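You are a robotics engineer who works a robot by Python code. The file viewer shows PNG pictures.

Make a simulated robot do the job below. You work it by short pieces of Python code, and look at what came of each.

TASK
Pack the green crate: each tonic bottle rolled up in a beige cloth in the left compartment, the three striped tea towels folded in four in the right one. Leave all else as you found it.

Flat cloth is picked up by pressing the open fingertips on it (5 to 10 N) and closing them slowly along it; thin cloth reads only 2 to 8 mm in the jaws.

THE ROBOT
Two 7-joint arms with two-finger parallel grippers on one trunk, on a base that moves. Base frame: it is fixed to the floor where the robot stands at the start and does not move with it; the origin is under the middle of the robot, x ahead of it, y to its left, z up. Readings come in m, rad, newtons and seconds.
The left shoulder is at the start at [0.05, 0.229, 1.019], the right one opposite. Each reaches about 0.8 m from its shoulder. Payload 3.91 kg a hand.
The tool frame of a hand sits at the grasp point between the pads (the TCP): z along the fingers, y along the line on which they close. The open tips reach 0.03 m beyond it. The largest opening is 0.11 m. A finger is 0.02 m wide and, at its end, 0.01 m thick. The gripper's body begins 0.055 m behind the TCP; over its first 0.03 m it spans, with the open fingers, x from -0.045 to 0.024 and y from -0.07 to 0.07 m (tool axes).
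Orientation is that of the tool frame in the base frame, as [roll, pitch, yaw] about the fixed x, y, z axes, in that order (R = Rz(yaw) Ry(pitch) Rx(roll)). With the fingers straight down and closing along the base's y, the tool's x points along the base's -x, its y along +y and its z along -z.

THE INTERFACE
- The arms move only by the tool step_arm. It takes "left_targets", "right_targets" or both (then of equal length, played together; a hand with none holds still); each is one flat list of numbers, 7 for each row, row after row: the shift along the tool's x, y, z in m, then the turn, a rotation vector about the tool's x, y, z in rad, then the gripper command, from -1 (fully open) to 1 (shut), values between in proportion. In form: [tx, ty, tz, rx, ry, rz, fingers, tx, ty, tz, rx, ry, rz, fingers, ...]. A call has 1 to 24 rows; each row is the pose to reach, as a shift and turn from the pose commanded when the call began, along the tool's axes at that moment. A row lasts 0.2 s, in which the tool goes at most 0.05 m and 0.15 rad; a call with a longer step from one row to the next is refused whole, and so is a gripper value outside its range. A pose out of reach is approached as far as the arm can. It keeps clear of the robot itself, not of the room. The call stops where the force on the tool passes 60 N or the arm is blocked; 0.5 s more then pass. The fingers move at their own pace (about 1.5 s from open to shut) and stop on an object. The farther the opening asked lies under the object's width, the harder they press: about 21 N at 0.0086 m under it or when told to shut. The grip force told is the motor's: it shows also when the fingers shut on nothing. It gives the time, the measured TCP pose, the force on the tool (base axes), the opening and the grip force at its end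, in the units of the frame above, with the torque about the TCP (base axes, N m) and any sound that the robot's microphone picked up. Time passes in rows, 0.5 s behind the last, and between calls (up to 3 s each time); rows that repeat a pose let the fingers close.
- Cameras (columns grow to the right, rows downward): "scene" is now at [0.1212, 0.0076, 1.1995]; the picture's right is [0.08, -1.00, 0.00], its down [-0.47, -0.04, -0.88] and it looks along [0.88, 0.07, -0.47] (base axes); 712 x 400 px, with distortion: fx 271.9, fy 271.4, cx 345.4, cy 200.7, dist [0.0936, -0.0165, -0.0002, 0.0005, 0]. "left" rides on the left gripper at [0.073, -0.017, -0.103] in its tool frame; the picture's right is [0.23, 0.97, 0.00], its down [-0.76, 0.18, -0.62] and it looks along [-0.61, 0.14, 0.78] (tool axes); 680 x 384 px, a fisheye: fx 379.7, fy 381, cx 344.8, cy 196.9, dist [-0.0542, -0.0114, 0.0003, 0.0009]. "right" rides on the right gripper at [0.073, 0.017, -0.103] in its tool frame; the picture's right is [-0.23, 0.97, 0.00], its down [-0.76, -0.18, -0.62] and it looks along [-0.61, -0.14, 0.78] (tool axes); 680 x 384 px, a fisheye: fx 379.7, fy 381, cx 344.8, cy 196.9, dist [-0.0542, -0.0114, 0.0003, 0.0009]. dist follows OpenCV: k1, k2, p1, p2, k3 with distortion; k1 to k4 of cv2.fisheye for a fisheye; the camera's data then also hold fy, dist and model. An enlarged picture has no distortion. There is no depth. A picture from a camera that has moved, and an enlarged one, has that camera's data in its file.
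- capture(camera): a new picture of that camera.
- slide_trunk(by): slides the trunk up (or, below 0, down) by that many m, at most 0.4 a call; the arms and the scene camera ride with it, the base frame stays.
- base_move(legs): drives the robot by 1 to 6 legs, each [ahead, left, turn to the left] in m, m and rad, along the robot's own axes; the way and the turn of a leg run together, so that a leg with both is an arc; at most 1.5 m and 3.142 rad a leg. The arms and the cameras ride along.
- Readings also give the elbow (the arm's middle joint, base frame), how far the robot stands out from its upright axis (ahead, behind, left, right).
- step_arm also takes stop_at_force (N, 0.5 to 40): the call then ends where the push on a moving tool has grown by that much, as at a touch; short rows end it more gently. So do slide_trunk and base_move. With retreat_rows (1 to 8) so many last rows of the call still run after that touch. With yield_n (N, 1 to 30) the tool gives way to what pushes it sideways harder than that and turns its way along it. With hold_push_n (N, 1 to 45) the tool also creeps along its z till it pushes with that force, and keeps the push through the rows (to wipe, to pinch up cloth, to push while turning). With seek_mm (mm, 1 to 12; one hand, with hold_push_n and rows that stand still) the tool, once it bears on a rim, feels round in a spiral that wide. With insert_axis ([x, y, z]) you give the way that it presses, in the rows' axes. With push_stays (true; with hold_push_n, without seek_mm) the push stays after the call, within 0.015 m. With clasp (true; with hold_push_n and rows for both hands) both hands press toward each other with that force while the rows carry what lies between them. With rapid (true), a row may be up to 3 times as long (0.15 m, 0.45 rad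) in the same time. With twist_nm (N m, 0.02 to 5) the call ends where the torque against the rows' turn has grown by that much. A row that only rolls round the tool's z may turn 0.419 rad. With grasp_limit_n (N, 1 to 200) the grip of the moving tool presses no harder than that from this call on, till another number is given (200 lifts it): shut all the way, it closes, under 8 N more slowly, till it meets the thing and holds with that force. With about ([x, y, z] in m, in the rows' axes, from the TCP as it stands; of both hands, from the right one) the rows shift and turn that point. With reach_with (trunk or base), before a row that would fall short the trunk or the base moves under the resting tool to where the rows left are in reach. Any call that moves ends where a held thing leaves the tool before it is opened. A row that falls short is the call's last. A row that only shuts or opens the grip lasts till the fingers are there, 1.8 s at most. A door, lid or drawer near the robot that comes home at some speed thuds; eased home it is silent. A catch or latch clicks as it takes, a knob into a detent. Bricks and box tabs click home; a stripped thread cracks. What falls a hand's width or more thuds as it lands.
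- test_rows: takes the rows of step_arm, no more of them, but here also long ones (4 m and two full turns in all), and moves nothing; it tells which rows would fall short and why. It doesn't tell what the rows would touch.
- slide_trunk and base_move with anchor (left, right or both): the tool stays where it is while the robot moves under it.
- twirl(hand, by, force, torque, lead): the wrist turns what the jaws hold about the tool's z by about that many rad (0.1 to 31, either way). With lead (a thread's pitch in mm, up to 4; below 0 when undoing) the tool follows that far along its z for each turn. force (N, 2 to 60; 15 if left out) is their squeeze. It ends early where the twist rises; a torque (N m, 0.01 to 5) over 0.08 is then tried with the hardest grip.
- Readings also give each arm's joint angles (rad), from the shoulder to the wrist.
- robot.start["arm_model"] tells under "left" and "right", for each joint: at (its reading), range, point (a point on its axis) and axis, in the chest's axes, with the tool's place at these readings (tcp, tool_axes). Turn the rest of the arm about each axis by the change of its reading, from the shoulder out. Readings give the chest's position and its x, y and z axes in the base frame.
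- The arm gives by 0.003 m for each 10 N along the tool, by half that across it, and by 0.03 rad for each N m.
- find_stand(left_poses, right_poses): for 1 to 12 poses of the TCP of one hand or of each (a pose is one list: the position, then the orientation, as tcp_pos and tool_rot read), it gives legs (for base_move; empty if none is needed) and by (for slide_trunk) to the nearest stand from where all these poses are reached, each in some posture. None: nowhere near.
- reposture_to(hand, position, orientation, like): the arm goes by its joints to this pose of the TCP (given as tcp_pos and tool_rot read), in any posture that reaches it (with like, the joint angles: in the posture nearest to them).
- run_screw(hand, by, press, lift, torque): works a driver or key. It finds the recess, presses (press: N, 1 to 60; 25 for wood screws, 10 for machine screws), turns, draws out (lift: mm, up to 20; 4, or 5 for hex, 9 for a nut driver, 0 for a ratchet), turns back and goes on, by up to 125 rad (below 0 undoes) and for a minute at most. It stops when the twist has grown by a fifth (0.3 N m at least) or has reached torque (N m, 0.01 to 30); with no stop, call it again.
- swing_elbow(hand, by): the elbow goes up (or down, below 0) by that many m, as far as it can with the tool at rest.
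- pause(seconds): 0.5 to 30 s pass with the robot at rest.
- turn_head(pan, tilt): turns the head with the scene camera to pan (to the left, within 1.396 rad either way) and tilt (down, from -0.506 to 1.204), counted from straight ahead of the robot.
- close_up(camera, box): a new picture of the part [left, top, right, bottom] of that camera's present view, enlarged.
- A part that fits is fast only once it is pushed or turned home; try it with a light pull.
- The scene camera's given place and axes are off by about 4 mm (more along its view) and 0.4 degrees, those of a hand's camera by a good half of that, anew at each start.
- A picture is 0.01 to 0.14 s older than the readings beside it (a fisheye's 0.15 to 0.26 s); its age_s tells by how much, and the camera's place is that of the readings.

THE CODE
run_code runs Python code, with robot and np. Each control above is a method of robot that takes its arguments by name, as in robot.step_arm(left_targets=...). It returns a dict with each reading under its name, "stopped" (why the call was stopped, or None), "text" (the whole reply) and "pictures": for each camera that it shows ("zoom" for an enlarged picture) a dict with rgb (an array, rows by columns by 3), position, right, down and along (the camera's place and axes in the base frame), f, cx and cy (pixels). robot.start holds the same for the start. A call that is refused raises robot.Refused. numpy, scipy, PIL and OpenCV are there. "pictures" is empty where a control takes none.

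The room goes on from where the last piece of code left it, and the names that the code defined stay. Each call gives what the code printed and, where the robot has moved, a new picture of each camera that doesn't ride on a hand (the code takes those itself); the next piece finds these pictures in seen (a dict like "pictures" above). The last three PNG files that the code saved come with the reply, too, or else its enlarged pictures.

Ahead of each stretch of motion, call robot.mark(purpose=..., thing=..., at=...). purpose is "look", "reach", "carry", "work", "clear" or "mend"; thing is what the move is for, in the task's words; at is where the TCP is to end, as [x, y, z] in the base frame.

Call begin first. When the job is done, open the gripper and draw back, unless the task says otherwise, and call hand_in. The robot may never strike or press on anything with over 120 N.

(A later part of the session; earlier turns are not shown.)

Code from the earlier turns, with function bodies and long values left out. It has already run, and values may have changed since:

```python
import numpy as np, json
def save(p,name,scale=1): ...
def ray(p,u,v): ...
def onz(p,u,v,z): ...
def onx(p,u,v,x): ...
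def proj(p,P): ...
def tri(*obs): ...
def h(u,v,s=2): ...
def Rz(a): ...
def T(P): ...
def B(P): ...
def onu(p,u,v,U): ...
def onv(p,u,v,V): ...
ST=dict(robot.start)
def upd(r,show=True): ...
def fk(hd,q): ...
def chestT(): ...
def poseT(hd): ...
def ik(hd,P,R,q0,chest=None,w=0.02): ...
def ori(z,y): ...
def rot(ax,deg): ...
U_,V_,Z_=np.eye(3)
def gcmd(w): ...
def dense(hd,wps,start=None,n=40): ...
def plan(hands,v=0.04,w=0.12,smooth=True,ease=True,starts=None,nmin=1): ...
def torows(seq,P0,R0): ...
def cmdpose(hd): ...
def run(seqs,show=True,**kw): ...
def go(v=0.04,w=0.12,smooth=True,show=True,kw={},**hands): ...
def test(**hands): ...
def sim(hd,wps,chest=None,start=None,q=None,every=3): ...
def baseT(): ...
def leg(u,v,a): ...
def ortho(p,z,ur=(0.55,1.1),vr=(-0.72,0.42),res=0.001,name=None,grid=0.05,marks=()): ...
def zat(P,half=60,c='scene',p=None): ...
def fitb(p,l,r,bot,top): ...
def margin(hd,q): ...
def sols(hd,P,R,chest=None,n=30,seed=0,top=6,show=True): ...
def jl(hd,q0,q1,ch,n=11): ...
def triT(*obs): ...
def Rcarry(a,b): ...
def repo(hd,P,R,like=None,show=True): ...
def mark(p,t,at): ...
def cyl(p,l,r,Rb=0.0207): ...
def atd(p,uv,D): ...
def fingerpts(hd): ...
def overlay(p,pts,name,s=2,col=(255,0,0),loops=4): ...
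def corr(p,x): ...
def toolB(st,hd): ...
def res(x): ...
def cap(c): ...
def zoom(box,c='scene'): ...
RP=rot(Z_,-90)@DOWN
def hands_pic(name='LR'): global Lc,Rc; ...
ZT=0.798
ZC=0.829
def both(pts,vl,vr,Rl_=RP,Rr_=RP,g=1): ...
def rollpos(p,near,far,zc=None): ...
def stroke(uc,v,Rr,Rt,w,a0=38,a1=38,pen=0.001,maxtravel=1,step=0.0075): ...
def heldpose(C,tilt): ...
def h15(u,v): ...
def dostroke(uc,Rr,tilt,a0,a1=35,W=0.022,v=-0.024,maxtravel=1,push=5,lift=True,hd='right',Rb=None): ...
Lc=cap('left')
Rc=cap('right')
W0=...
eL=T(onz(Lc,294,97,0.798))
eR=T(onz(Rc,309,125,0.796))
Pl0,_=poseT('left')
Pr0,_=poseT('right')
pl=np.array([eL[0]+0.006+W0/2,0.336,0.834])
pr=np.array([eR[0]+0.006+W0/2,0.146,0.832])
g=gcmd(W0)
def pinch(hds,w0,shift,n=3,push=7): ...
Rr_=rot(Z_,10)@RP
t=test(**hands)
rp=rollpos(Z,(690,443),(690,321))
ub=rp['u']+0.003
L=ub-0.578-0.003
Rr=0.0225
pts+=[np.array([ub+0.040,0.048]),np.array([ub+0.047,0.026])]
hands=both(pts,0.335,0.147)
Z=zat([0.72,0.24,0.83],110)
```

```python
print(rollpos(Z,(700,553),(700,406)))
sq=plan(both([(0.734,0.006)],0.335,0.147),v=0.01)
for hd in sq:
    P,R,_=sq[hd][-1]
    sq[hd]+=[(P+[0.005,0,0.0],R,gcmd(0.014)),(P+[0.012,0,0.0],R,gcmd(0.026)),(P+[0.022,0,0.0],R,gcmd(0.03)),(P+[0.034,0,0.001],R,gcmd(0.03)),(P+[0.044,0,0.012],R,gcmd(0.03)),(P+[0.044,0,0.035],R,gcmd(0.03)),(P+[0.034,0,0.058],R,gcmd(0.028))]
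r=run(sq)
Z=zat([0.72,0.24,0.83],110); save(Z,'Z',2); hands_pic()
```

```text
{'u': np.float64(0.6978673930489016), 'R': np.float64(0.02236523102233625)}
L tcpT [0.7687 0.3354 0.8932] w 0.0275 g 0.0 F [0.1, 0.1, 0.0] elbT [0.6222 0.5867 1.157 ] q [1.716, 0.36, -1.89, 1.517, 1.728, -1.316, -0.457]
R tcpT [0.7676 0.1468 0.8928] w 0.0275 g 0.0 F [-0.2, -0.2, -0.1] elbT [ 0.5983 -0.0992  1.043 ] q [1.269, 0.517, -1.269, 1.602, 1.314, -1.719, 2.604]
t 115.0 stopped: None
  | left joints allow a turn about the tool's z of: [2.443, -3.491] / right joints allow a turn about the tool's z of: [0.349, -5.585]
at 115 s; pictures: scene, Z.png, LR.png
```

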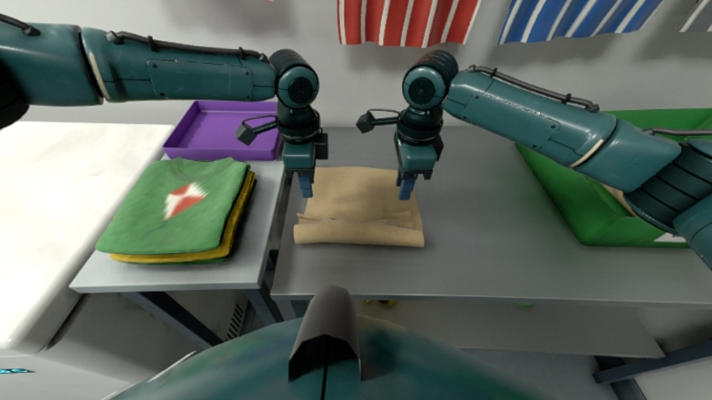

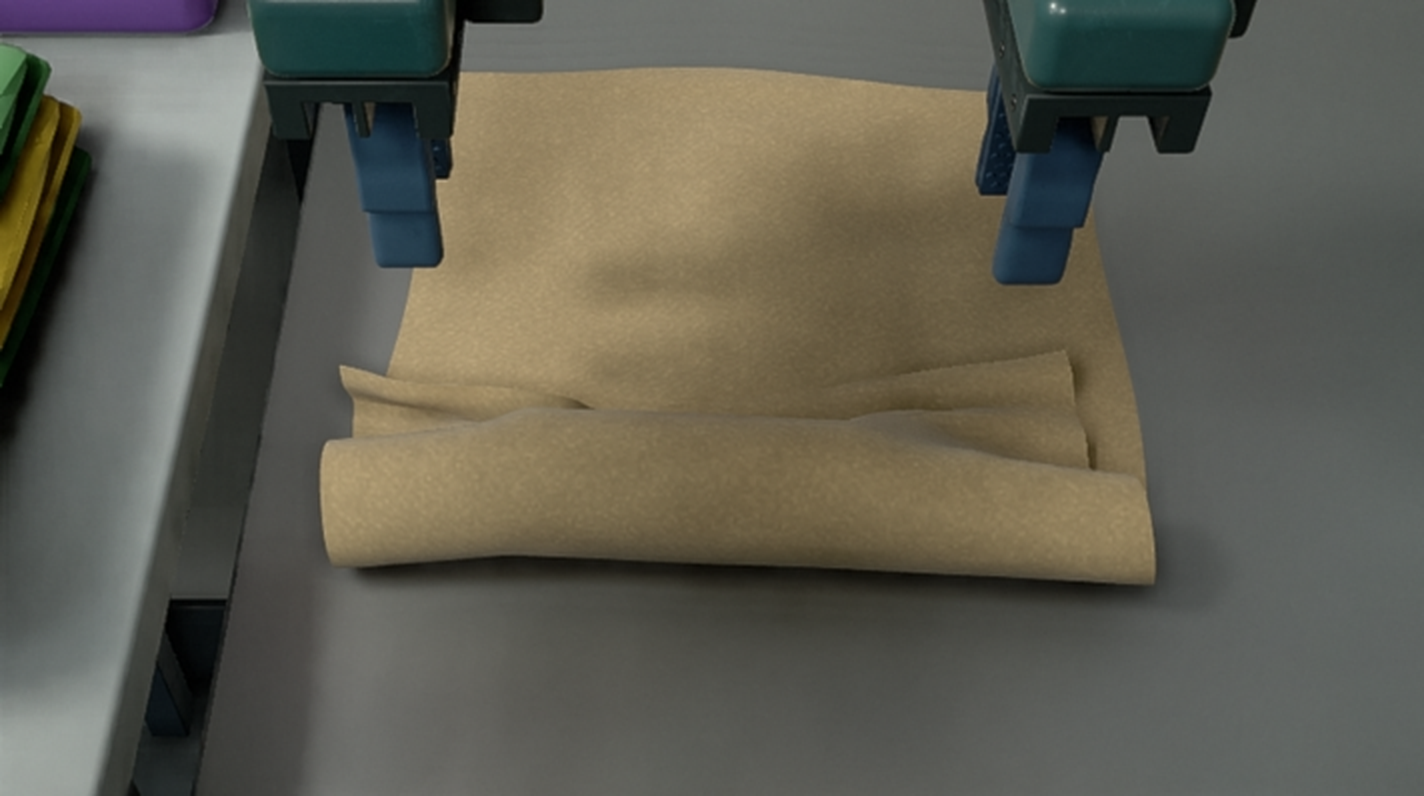

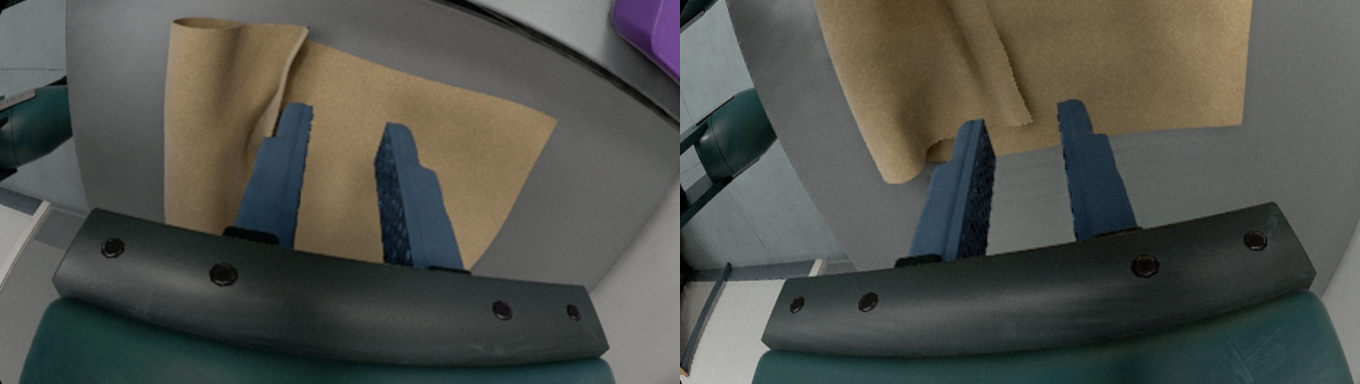

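```python
rp=rollpos(Z,(690,562),(690,414)); print(rp,'body',T(onz(Z,*h(520,409),ZT+0.038)),T(onz(Z,*h(855,420),ZT+0.038)))
VC=0.256; W=0.026; Rt=rot(V_,-4)@RP; uc=rp['u']+0.003
path,L,ms=stroke(uc,VC,0.0228,Rt,W,a0=20,a1=38,step=0.005,pen=0.0005); print(L,ms)
mark('work','second tonic bottle in its beige cloth',path[-1])
r=go(v=0.03,show=False,left=[([0.75,0.39,0.925],RP),([0.72,0.45,0.975],RP),([0.70,0.47,1.0],RP,gcmd(0.04))],
     right=[([0.72,0.20,0.897],rot(V_,-2)@RP),(path[0]+[-0.002,-0.004,0.02],Rt,gcmd(W)),(path[0]+[0,0,0.003],Rt,gcmd(W))])
r=run({'right':[(p,Rt,gcmd(W)) for p in [path[0]]*2+path]},hold_push_n=5)
Z=zat([0.78,0.24,0.83],110); save(Z,'Z',2); hands_pic()
```

```text
{'u': np.float64(0.6951503898718359), 'R': np.float64(0.022444054060536543)} body [0.7137 0.3014 0.836 ] [0.709  0.1994 0.836 ]
0.06851904808155306 38.60366544532885
L tcpT [0.7    0.4702 0.9993] w 0.0396 g 0.1 F [0.2, 0.1, -0.1] elbT [0.5298 0.7182 1.1988] q [1.972, 0.86, -1.836, 1.934, 1.831, -1.52, -0.543]
R tcpT [0.8016 0.255  0.873 ] w 0.0273 g 0.0 F [1.0, -1.0, 6.0] elbT [0.6201 0.0119 1.013 ] q [1.194, 0.143, -1.176, 1.288, 1.051, -1.731, 2.587]
t 120.9 stopped: None
  | right joints allow a turn about the tool's z of: [0.698, -5.585]
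at 124 s; pictures: scene, Z.png, LR.png
```

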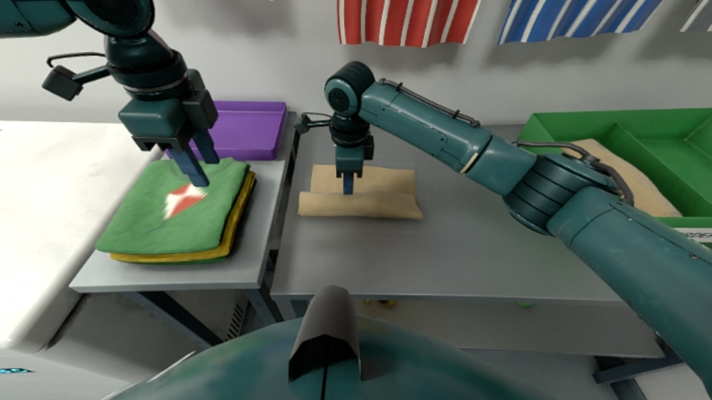

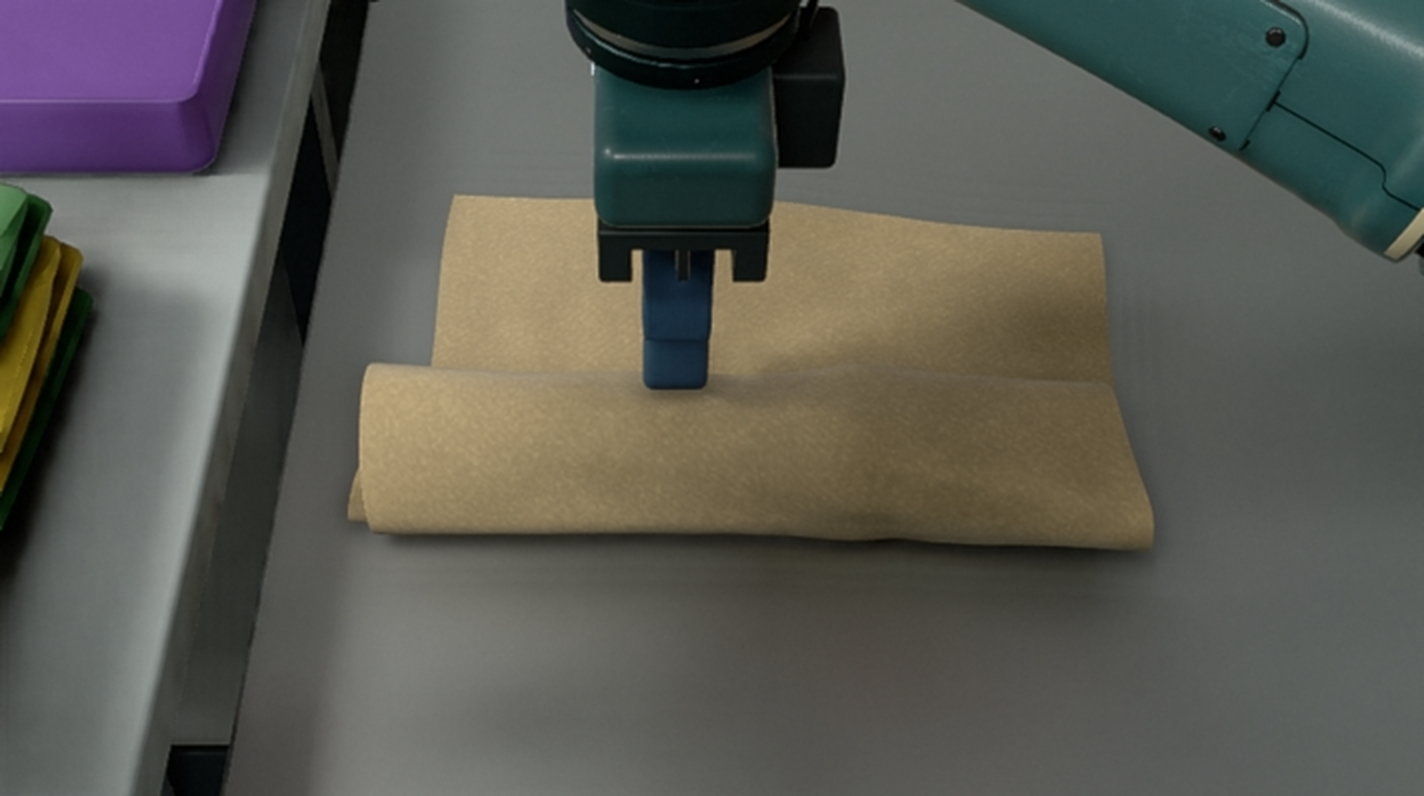

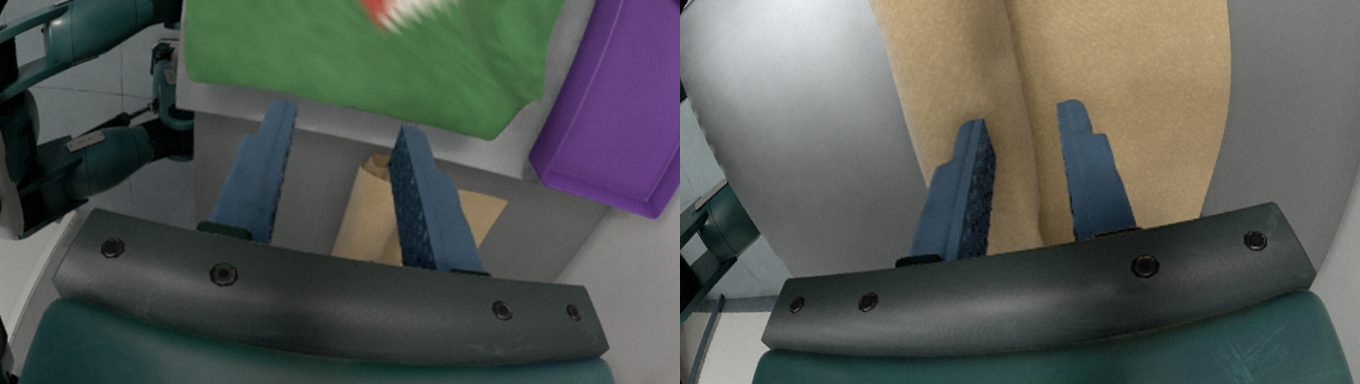

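```python
print(rollpos(Z,(620,534),(620,374)),[T(onz(Rc,*uv,ZT+z)) for uv,z in [((218,100),0.02),((343,80),0.026),((550,70),0.0)]])
mark('work','second tonic bottle in its beige cloth',[0.88,VC,0.87])
r=dostroke(0.767,0.0235,8,a0=22,a1=36,W=0.028,v=VC-0.002)
Z=zat([0.84,0.24,0.83],110); save(Z,'Z',2); hands_pic()
```

```text
{'u': np.float64(0.7625013563266023), 'R': np.float64(0.026113693104459768)} [array([0.7493, 0.2735, 0.818 ]), array([0.8065, 0.2687, 0.824 ]), array([0.9239, 0.2446, 0.798 ])]
travel 0.0715971002285644 [0.7316 0.254  0.8693] [0.8712 0.254  0.8726]
L tcpT [0.6997 0.4704 0.9994] w 0.0396 g 0.1 F [0.1, 0.0, 0.1] elbT [0.5298 0.7182 1.1988] q [1.972, 0.86, -1.836, 1.934, 1.831, -1.52, -0.543]
R tcpT [0.8721 0.2544 0.8697] w 0.0277 g 0.5 F [-1.2, -0.1, 5.0] elbT [0.6275 0.0513 1.0311] q [1.257, 0.014, -1.145, 0.92, 0.962, -1.599, 2.37]
t 129.3 stopped: None
  | right joints allow a turn about the tool's z of: [0.698, -5.411]
at 132 s; pictures: scene, Z.png, LR.png
```

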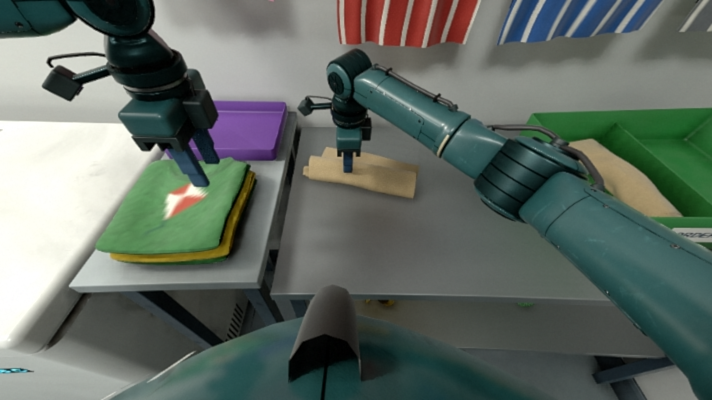

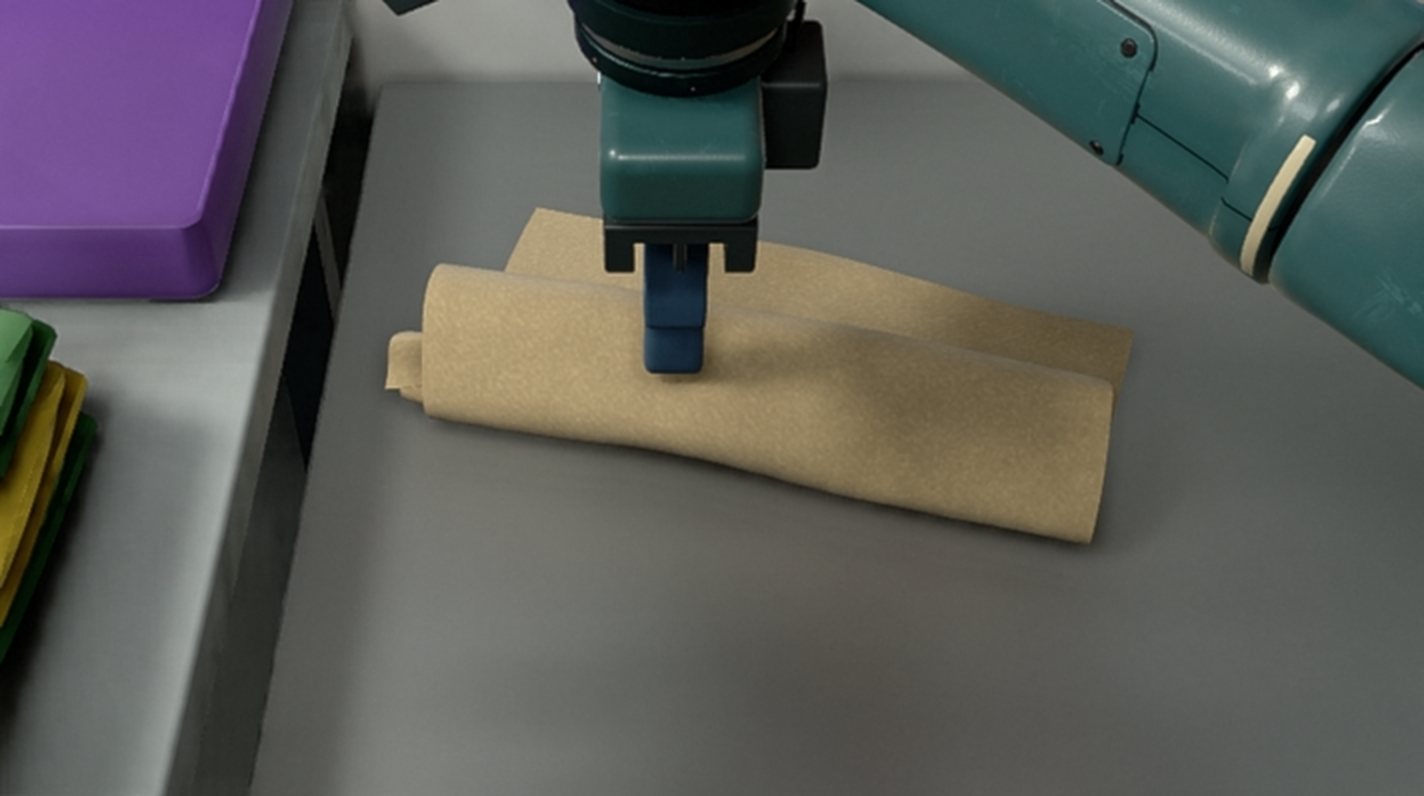

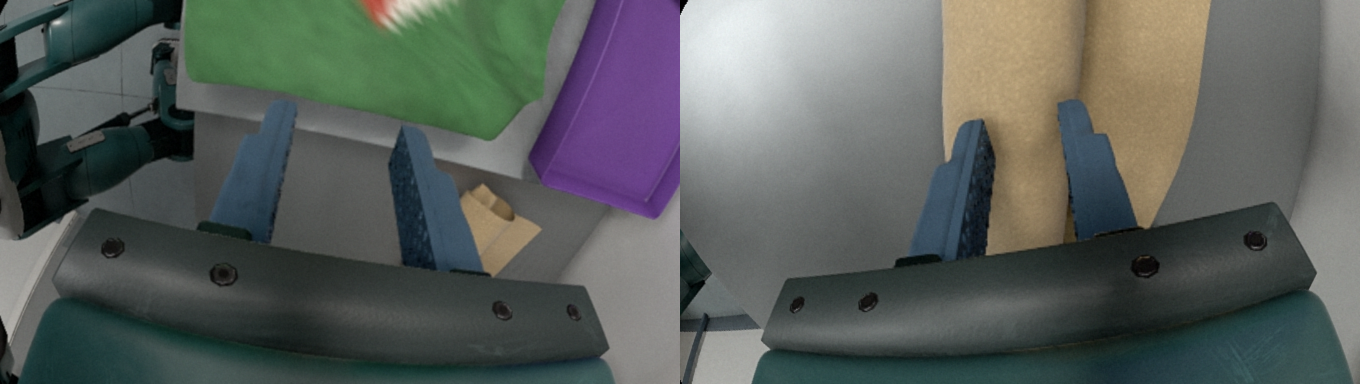

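```python
A=[T(onz(Z,*h(*uv),ZT+0.038)) for uv in [(520,272),(620,287),(780,314),(900,338),(1100,379)]]; print(np.array(A))
print('near',np.array([T(onz(Z,*h(*uv),ZT+0.012)) for uv in [(440,417),(620,446),(800,487),(1085,543)]]))
print('tail',np.array([T(onz(Z,*h(*uv),ZT)) for uv in [(538,208),(780,243),(1134,330)]]))
print('hand',np.array([T(onz(Rc,*uv,ZT+z)) for uv,z in [((407,5),0.026),((400,90),0.026),((263,5),0.012),((264,120),0.012),((531,5),0),((510,140),0)]]))
save(Rc,'Rc',2); ZLc=zoom([440,165,580,275],'left'); save(ZLc,'ZLc',1)
```

```text
[[0.9037 0.3122 0.836 ]
 [0.8949 0.2745 0.836 ]
 [0.8794 0.2155 0.836 ]
 [0.866  0.1726 0.836 ]
 [0.844  0.1037 0.836 ]]
near [[0.8526 0.3409 0.81  ]
 [0.8372 0.2743 0.81  ]
 [0.8165 0.2102 0.81  ]
 [0.7894 0.1133 0.81  ]]
tail [[0.9915 0.311  0.798 ]
 [0.9676 0.2091 0.798 ]
 [0.9126 0.0714 0.798 ]]
hand [[0.9136 0.2947 0.824 ]
 [0.9039 0.2577 0.824 ]
 [0.857  0.3077 0.81  ]
 [0.8412 0.255  0.81  ]
 [0.9922 0.2819 0.798 ]
 [0.974  0.1989 0.798 ]]
at 136 s; pictures: Rc.png, ZLc.png
```

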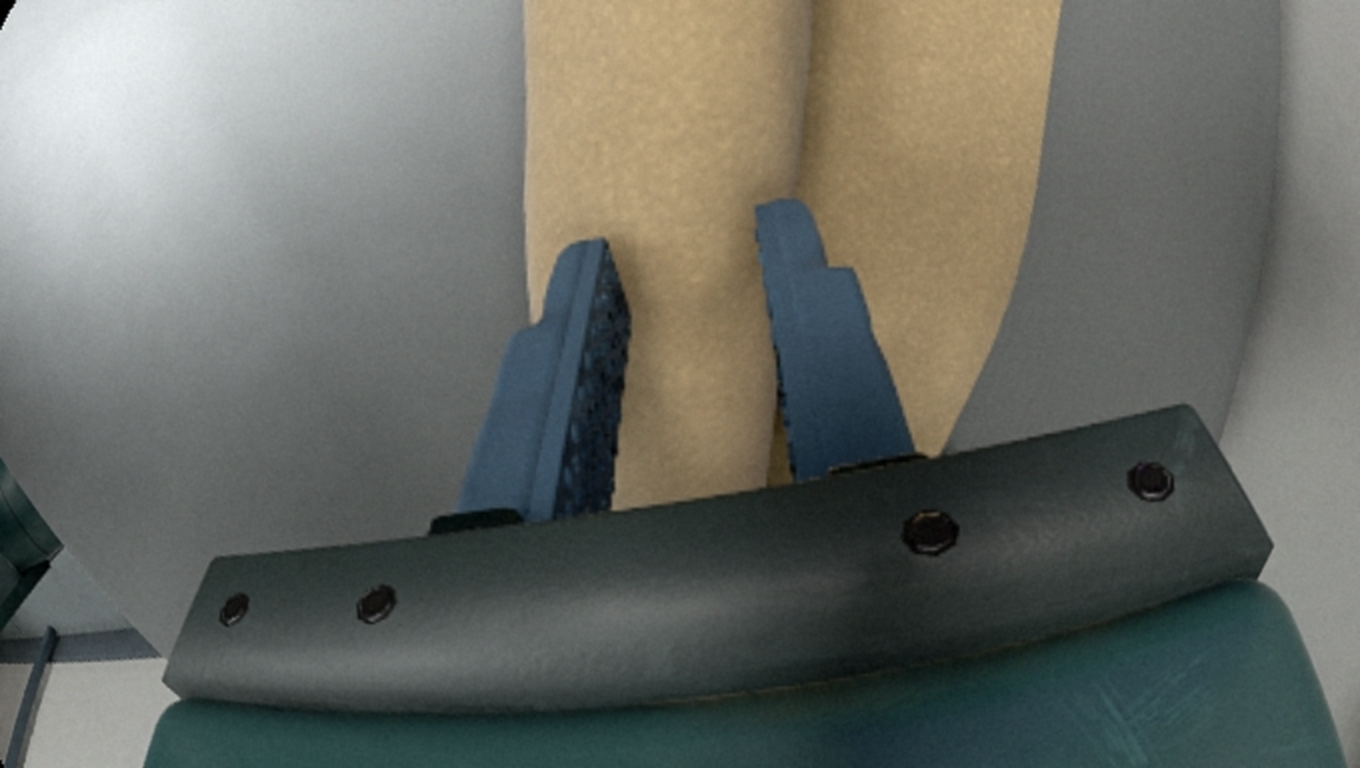

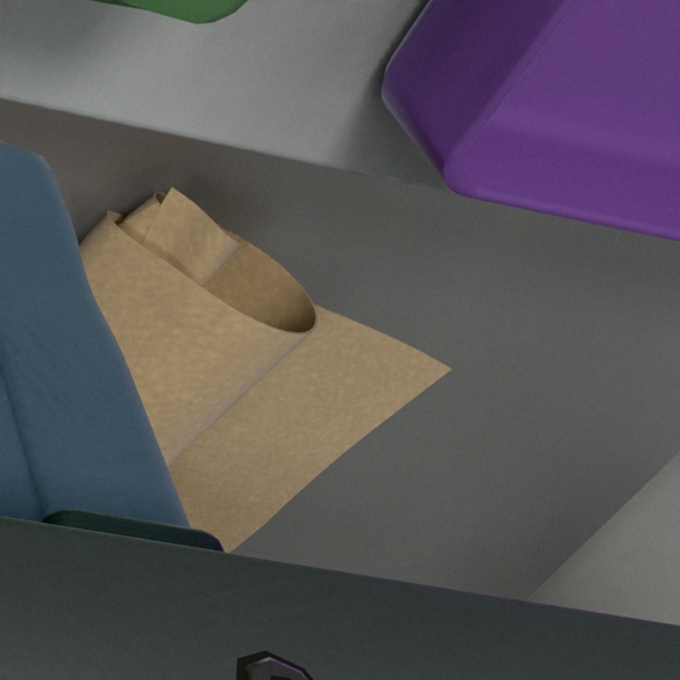

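```python
P,R=poseT('right'); Rt=rot(Z_,-14)@rot(V_,-12)@RP
C0=np.array([0.877,0.254,0.8205]); dax=0.0215; Pq=C0-dax*Rt[:,2]
Rm=rot(Z_,-7)@rot(V_,-10)@RP
mark('mend','second tonic bottle in its beige cloth',[0.72,0.25,0.842])
t=test(right=[(Pq,Rt)])
sq=[(P+[0,0,0.007],R,gcmd(0.04)),(P+[0,0,0.009],Rm,gcmd(0.06)),(P+[0,0,0.005],Rt,gcmd(0.078)),(Pq+[0,0,0.02],Rt,gcmd(0.09)),(Pq+[0,0,0.009],Rt,gcmd(0.092)),(Pq+[0,0,0.003],Rt,gcmd(0.092)),(Pq+[0,0,0.002],Rt,gcmd(0.07)),(Pq,Rt,gcmd(0.055)),(Pq,Rt,gcmd(0.036))]
if 'every row' in t['text']:
    r=run({'right':sq})
    if 0.04<ST['right_width']<0.055:
        C1=np.array([0.72,0.25,C0[2]+0.0008])
        Pm,Rm=heldpose((C0+C1)/2+[0,0.003,0.0005],2)
        r=go(v=0.025,show=False,right=[(Pm,rot(Z_,-4)@Rm),heldpose(C1,-8)])
        P,R=heldpose(C1,-8); W=0.02; Rt=rot(V_,-2)@RP
        Ph=np.array([0.688,0.25,0.878])
        sq=[(P,R,gcmd(0.05)),(P+[0,0,0.002],R,gcmd(0.06)),(P+[0.002,0,0.02],rot(V_,4)@RP,gcmd(0.06)),(P+[-0.006,0,0.037],RP,gcmd(0.052)),(Ph+[0.008,0,0.005],Rt,gcmd(0.035)),(Ph,Rt,gcmd(W))]
        r=run({'right':sq})
Z=zat([0.76,0.24,0.83],110); save(Z,'Z',2); hands_pic()
```

```text
TEST: every row is in reach
L tcpT [0.7002 0.4705 0.9993] w 0.0396 g 0.1 F [0.1, -0.1, 0.1] elbT [0.5298 0.7182 1.1988] q [1.972, 0.86, -1.836, 1.934, 1.831, -1.52, -0.543]
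R tcpT [0.8725 0.2549 0.838 ] w 0.0447 g 17.9 F [-0.1, -0.4, 0.4] elbT [0.6196 0.0534 1.0099] q [1.185, 0.009, -1.157, 0.949, 0.834, -1.548, 2.651]
t 138.7 stopped: None
  | right joints allow a turn about the tool's z of: [0.349, -5.76]
L tcpT [0.7003 0.4704 0.9992] w 0.0396 g 0.0 F [0.0, 0.0, 0.0] elbT [0.5289 0.7183 1.198 ] q [1.974, 0.86, -1.836, 1.932, 1.833, -1.522, -0.543]
R tcpT [0.6882 0.2508 0.8783] w 0.0202 g 0.1 F [0.1, -0.3, 0.2] elbT [ 0.5991 -0.0235  0.9771] q [1.059, 0.258, -1.152, 1.778, 1.086, -1.901, 2.902]
t 142.4 stopped: None
  | right joints allow a turn about the tool's z of: [0.175, -5.934]
at 142 s; pictures: scene, Z.png, LR.png
```

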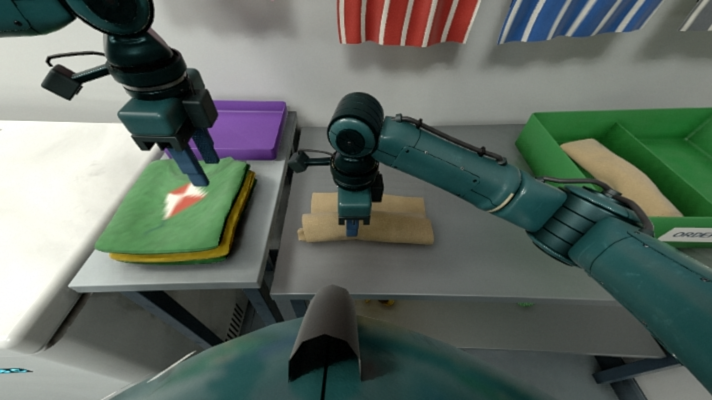

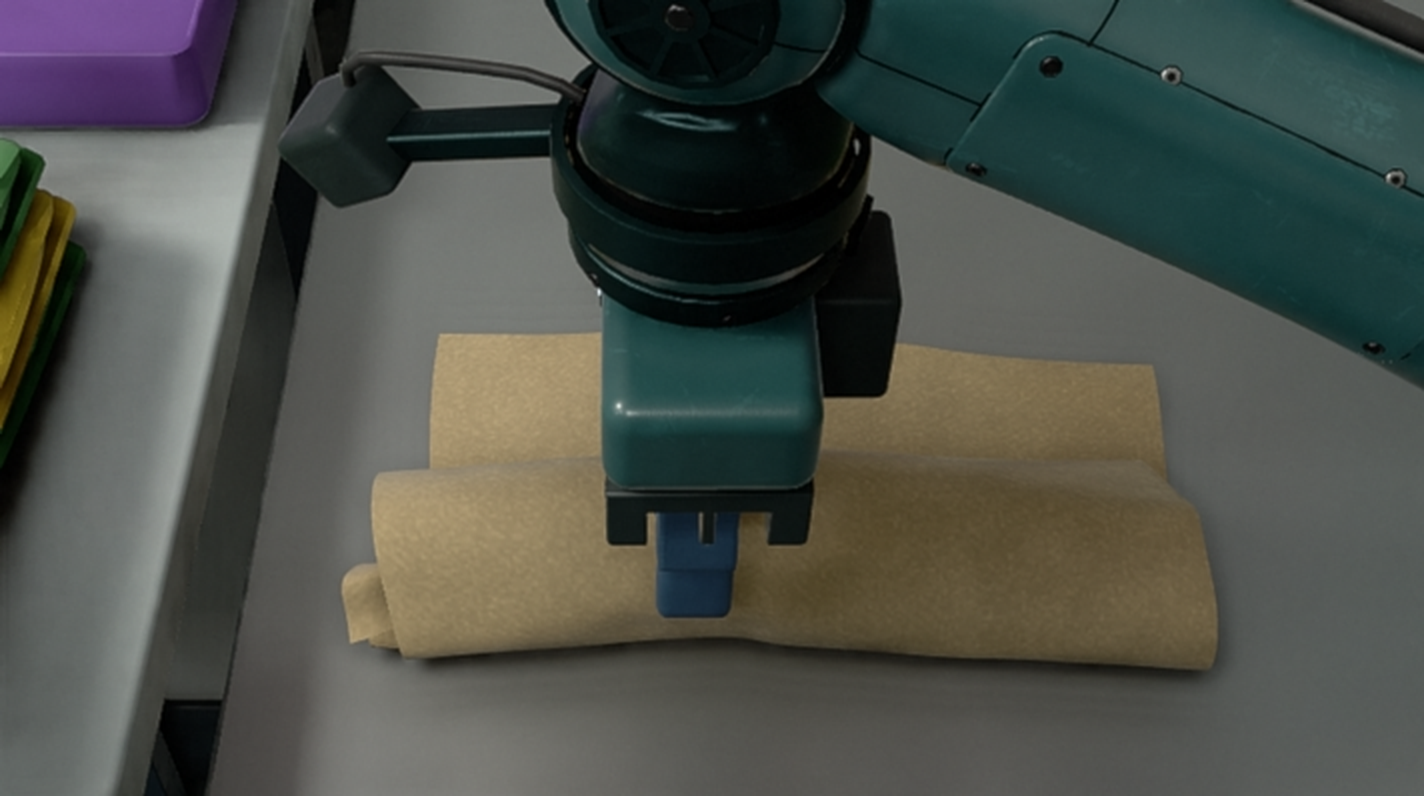

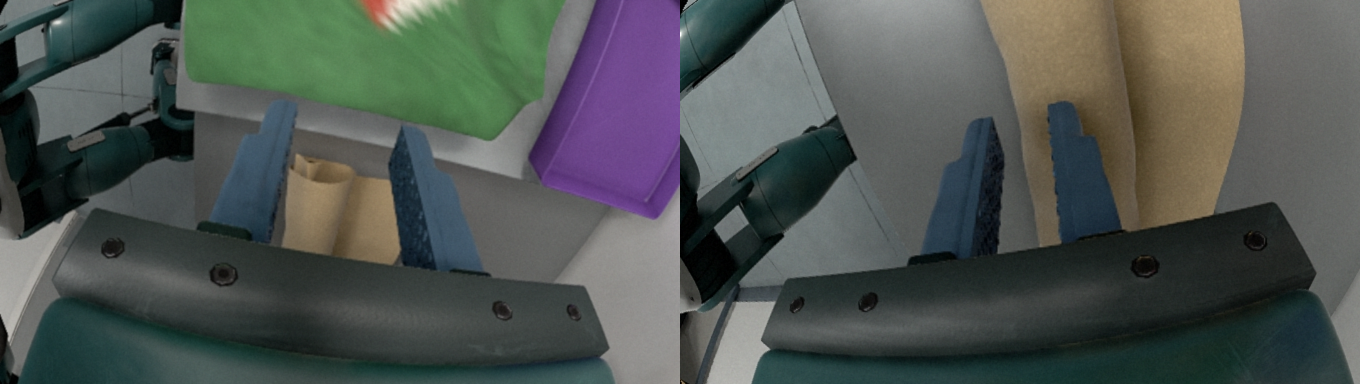

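```python
def hm(near,far,tail=None):
    a=T(onz(Rc,*near,ZT+0.02)); b=T(onz(Rc,*far,ZT+0.026)); print('near',a,'far',b,'mid',(a+b)/2, '' if tail is None else T(onz(Rc,*tail,ZT))); return (a[0]+b[0])/2
uc=hm((334,100),(449,100),(565,60))
mark('work','second tonic bottle in its beige cloth',[0.81,0.25,0.87])
r=dostroke(uc,0.0235,2,a0=15,a1=36,W=0.02,v=0.246,lift=False)
Z=zat([0.78,0.24,0.83],110); save(Z,'Z',1.5); hands_pic()
```

```text
near [0.6843 0.2514 0.818 ] far [0.7371 0.2426 0.824 ] mid [0.7107 0.247  0.821 ] [0.8194 0.2452 0.798 ]
travel 0.059352907491402276 [0.685  0.246  0.8729] [0.802  0.246  0.8703]
L tcpT [0.6996 0.4701 0.9996] w 0.0396 g 0.0 F [0.0, 0.0, -0.1] elbT [0.5299 0.718  1.198 ] q [1.972, 0.86, -1.836, 1.934, 1.831, -1.52, -0.543]
R tcpT [0.8016 0.2457 0.8731] w 0.0202 g 0.2 F [-0.8, -1.6, 9.4] elbT [0.6179 0.0111 1.0079] q [1.176, 0.143, -1.133, 1.269, 1.044, -1.775, 2.55]
t 145.6 stopped: None
  | right joints allow a turn about the tool's z of: [0.698, -5.585]
at 146 s; pictures: scene, Z.png, LR.png
```

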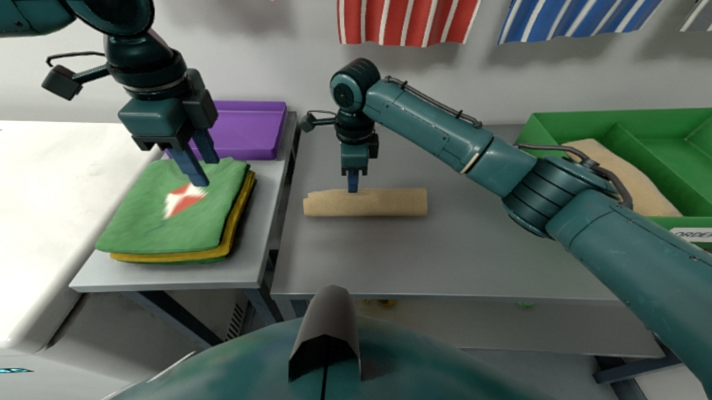

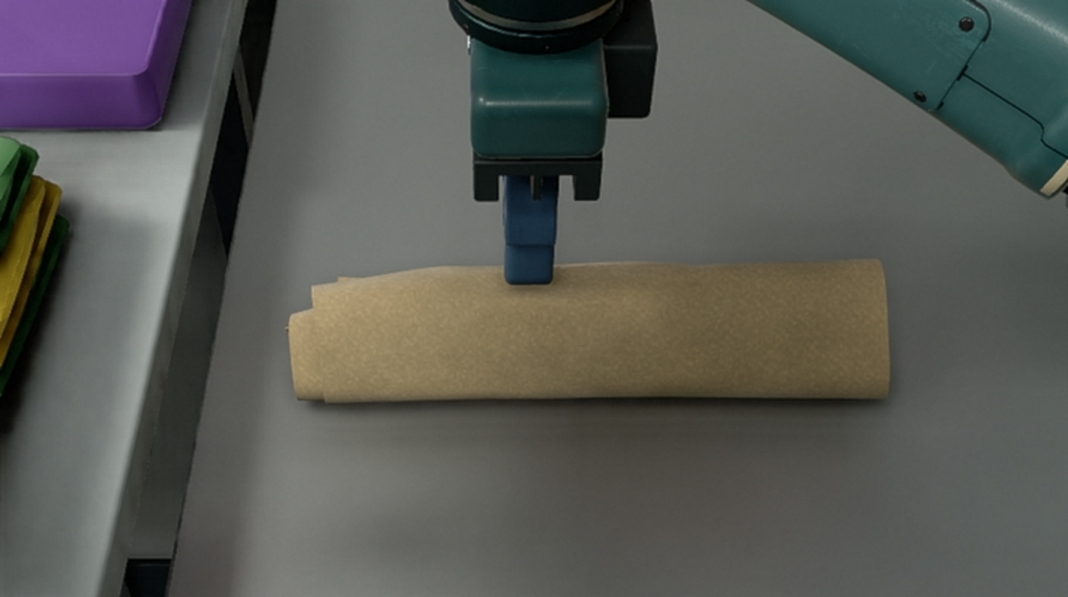

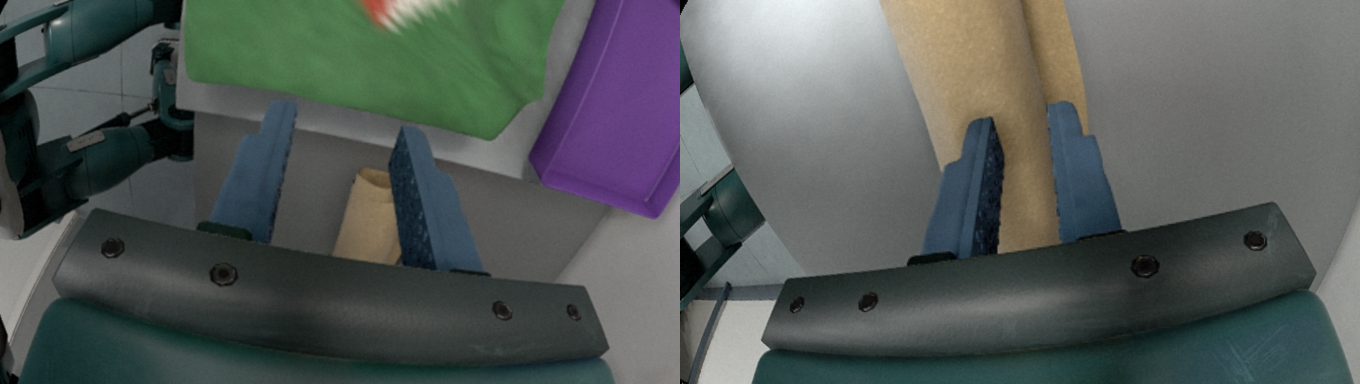

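```python
uc=hm((238,100),(360,80),(402,80))
P,R=poseT('right'); Rt=rot(V_,-3)@RP; W=0.02
r=go(v=0.03,right=[(P+[-0.002,0,0.012],R),([0.758,0.246,0.885],Rt),([0.748,0.246,0.88],Rt)])
hands_pic()
```

```text
near [0.7557 0.2599 0.818 ] far [0.8118 0.2571 0.824 ] mid [0.7837 0.2585 0.821 ] [0.8322 0.2427 0.798 ]
L tcpT [0.7003 0.4704 0.9994] w 0.0396 g 0.0 F [-0.1, 0.0, -0.1] elbT [0.5288 0.7182 1.198 ] q [1.974, 0.86, -1.836, 1.932, 1.833, -1.522, -0.543]
R tcpT [0.7479 0.2456 0.8751] w 0.0202 g 0.0 F [-0.3, -0.4, 0.3] elbT [ 0.6055 -0.0133  0.986 ] q [1.094, 0.223, -1.119, 1.564, 1.031, -1.843, 2.716]
t 146.8 stopped: None
  | right joints allow a turn about the tool's z of: [0.349, -5.76]
at 147 s; pictures: scene, LR.png
```

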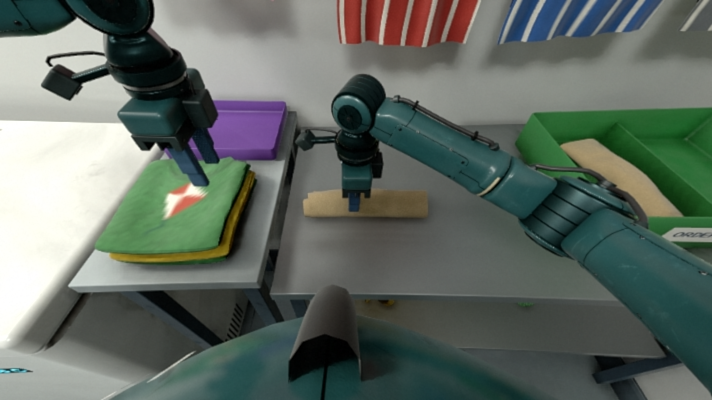

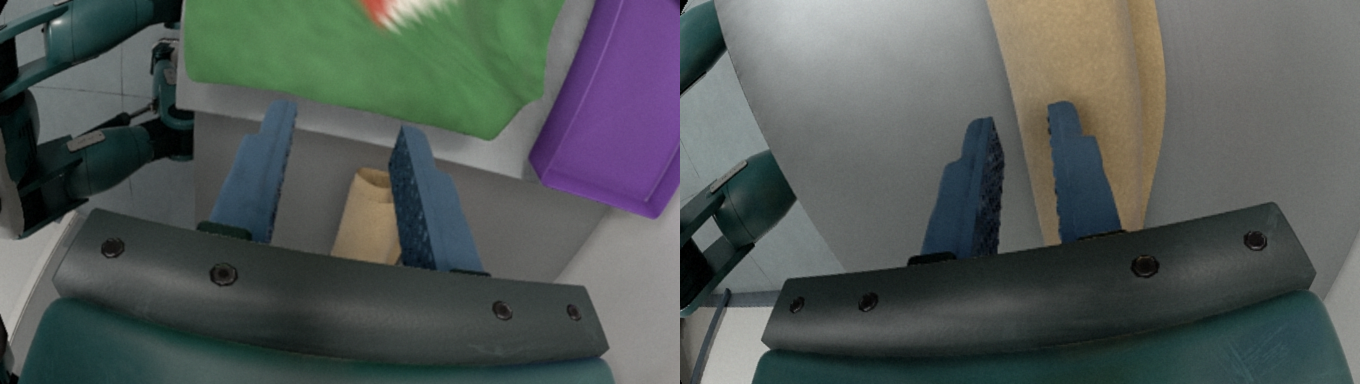

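```python
uc=hm((334,100),(461,100),(486,90))
mark('work','second tonic bottle in its beige cloth',[0.85,0.246,0.87])
r=dostroke(uc,0.0245,3,a0=17,a1=36,W=0.02,v=0.246,lift=False,maxtravel=0.052,push=4.5)
Z=zat([0.80,0.24,0.83],110); save(Z,'Z',1.5); hands_pic()
```

```text
near [0.7455 0.2475 0.818 ] far [0.8032 0.2375 0.824 ] mid [0.7744 0.2425 0.821 ] [0.8262 0.2282 0.798 ]
travel 0.052 [0.747  0.246  0.8743] [0.8502 0.246  0.8764]
L tcpT [0.7    0.4703 0.9993] w 0.0396 g 0.1 F [-0.1, 0.0, 0.0] elbT [0.5298 0.7182 1.198 ] q [1.972, 0.86, -1.836, 1.932, 1.833, -1.522, -0.543]
R tcpT [0.8505 0.2459 0.875 ] w 0.0202 g 0.0 F [0.1, -1.2, 5.4] elbT [0.6258 0.0405 1.025 ] q [1.236, 0.047, -1.101, 0.991, 0.998, -1.705, 2.382]
t 149.8 stopped: None
  | right joints allow a turn about the tool's z of: [0.698, -5.411]
at 150 s; pictures: scene, Z.png, LR.png
```

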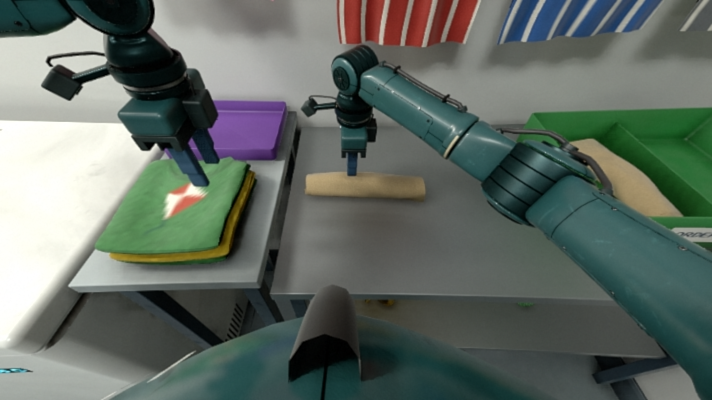

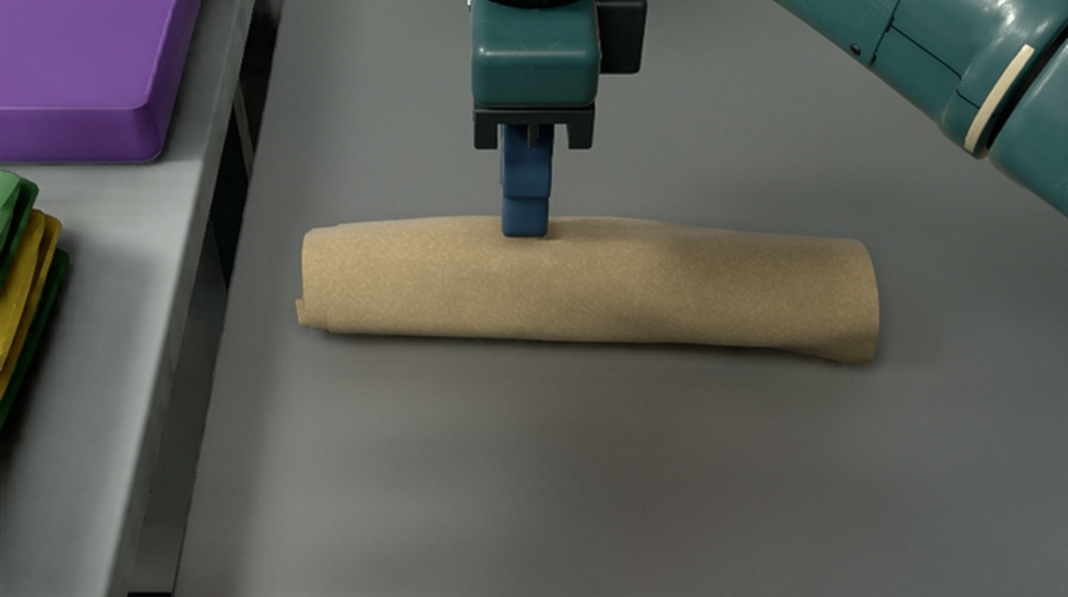

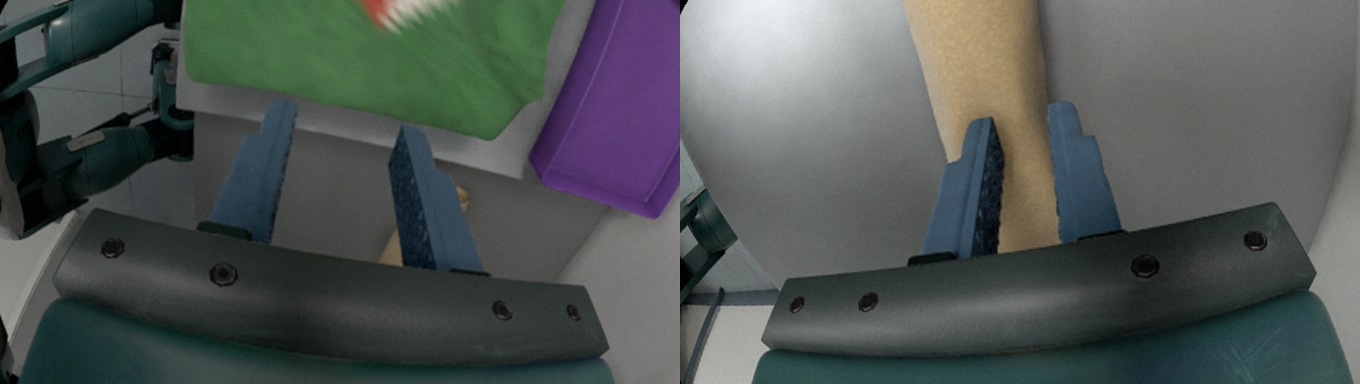

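```python
uc=hm((252,100),(366,90))
print('ends',T(onz(Z,*h(297,305,1.5),ZT+0.025)),T(onz(Z,*h(878,310,1.5),ZT+0.02)),'finger',T(onz(Z,*h(525,236,1.5),0.845)))
P,R=poseT('right'); Rt=rot(Z_,-2)@rot(V_,-3)@RP
Pq=np.array([uc-0.002,0.237,0.8375])
mark('reach','second rolled-up bottle',Pq)
sq=[(P+[-0.002,0,0.005],R,gcmd(0.036)),(P+[-0.006,-0.004,0.006],Rt,gcmd(0.055)),(Pq+[0.003,0,0.038],Rt,gcmd(0.074)),(Pq+[0,0,0.022],Rt,gcmd(0.082)),(Pq+[0,0,0.006],Rt,gcmd(0.082)),(Pq,Rt,gcmd(0.078)),(Pq,Rt,gcmd(0.06)),(Pq,Rt,gcmd(0.036))]
r=run({'right':sq})
if 0.04<ST['right_width']<0.055:
    Pc=np.array([0.821,-0.254,0.842]); Rc_=rot(Z_,92)@Rt
    mark('carry','second rolled-up bottle',Pc)
    wp=[(Pq+[-0.005,-0.005,0.05],Rt),([0.80,0.12,0.955],rot(Z_,20)@Rt),([0.79,-0.08,0.985],rot(Z_,65)@Rt),(Pc+[0,0.02,0.13],Rc_),(Pc+[0,0.016,0.075],Rc_)]
    t=test(right=wp+[(Pc,Rc_)])
    if 'every row' in t['text']: r=go(v=0.04,right=wp)
Z=zat([0.83,-0.26,0.86],100); save(Z,'Z',1.5); hands_pic()
```

```text
near [0.8118 0.2578 0.818 ] far [0.8633 0.2515 0.824 ] mid [0.8375 0.2546 0.821 ] 
ends [0.8046 0.3502 0.823 ] [0.8048 0.0836 0.818 ] finger [0.8265 0.2461 0.845 ]
L tcpT [0.7003 0.4704 0.9993] w 0.0396 g 0.1 F [-0.2, 0.0, -0.1] elbT [0.529  0.7184 1.198 ] q [1.974, 0.86, -1.836, 1.932, 1.833, -1.522, -0.543]
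R tcpT [0.8359 0.2376 0.8345] w 0.0449 g 17.9 F [0.3, -0.3, 0.4] elbT [0.6147 0.0247 0.9958] q [1.138, 0.101, -1.108, 1.086, 0.955, -1.662, 2.445]
t 152.5 stopped: None
  | right joints allow a turn about the tool's z of: [1.047, -5.411]
TEST: every row is in reach
L tcpT [0.7004 0.4702 0.9992] w 0.0396 g 0.2 F [-0.1, 0.1, 0.1] elbT [0.5299 0.7179 1.1992] q [1.972, 0.86, -1.836, 1.934, 1.831, -1.52, -0.543]
R tcpT [ 0.8201 -0.2384  0.9168] w 0.0449 g 17.4 F [-0.1, -0.3, -2.1] elbT [ 0.5238 -0.2021  1.0819] q [1.335, 0.939, -1.134, 0.892, 1.358, -1.681, -0.086]
t 156.8 stopped: None
  | right joints allow a turn about the tool's z of: [3.142, -2.793]
at 157 s; pictures: scene, Z.png, LR.png
```

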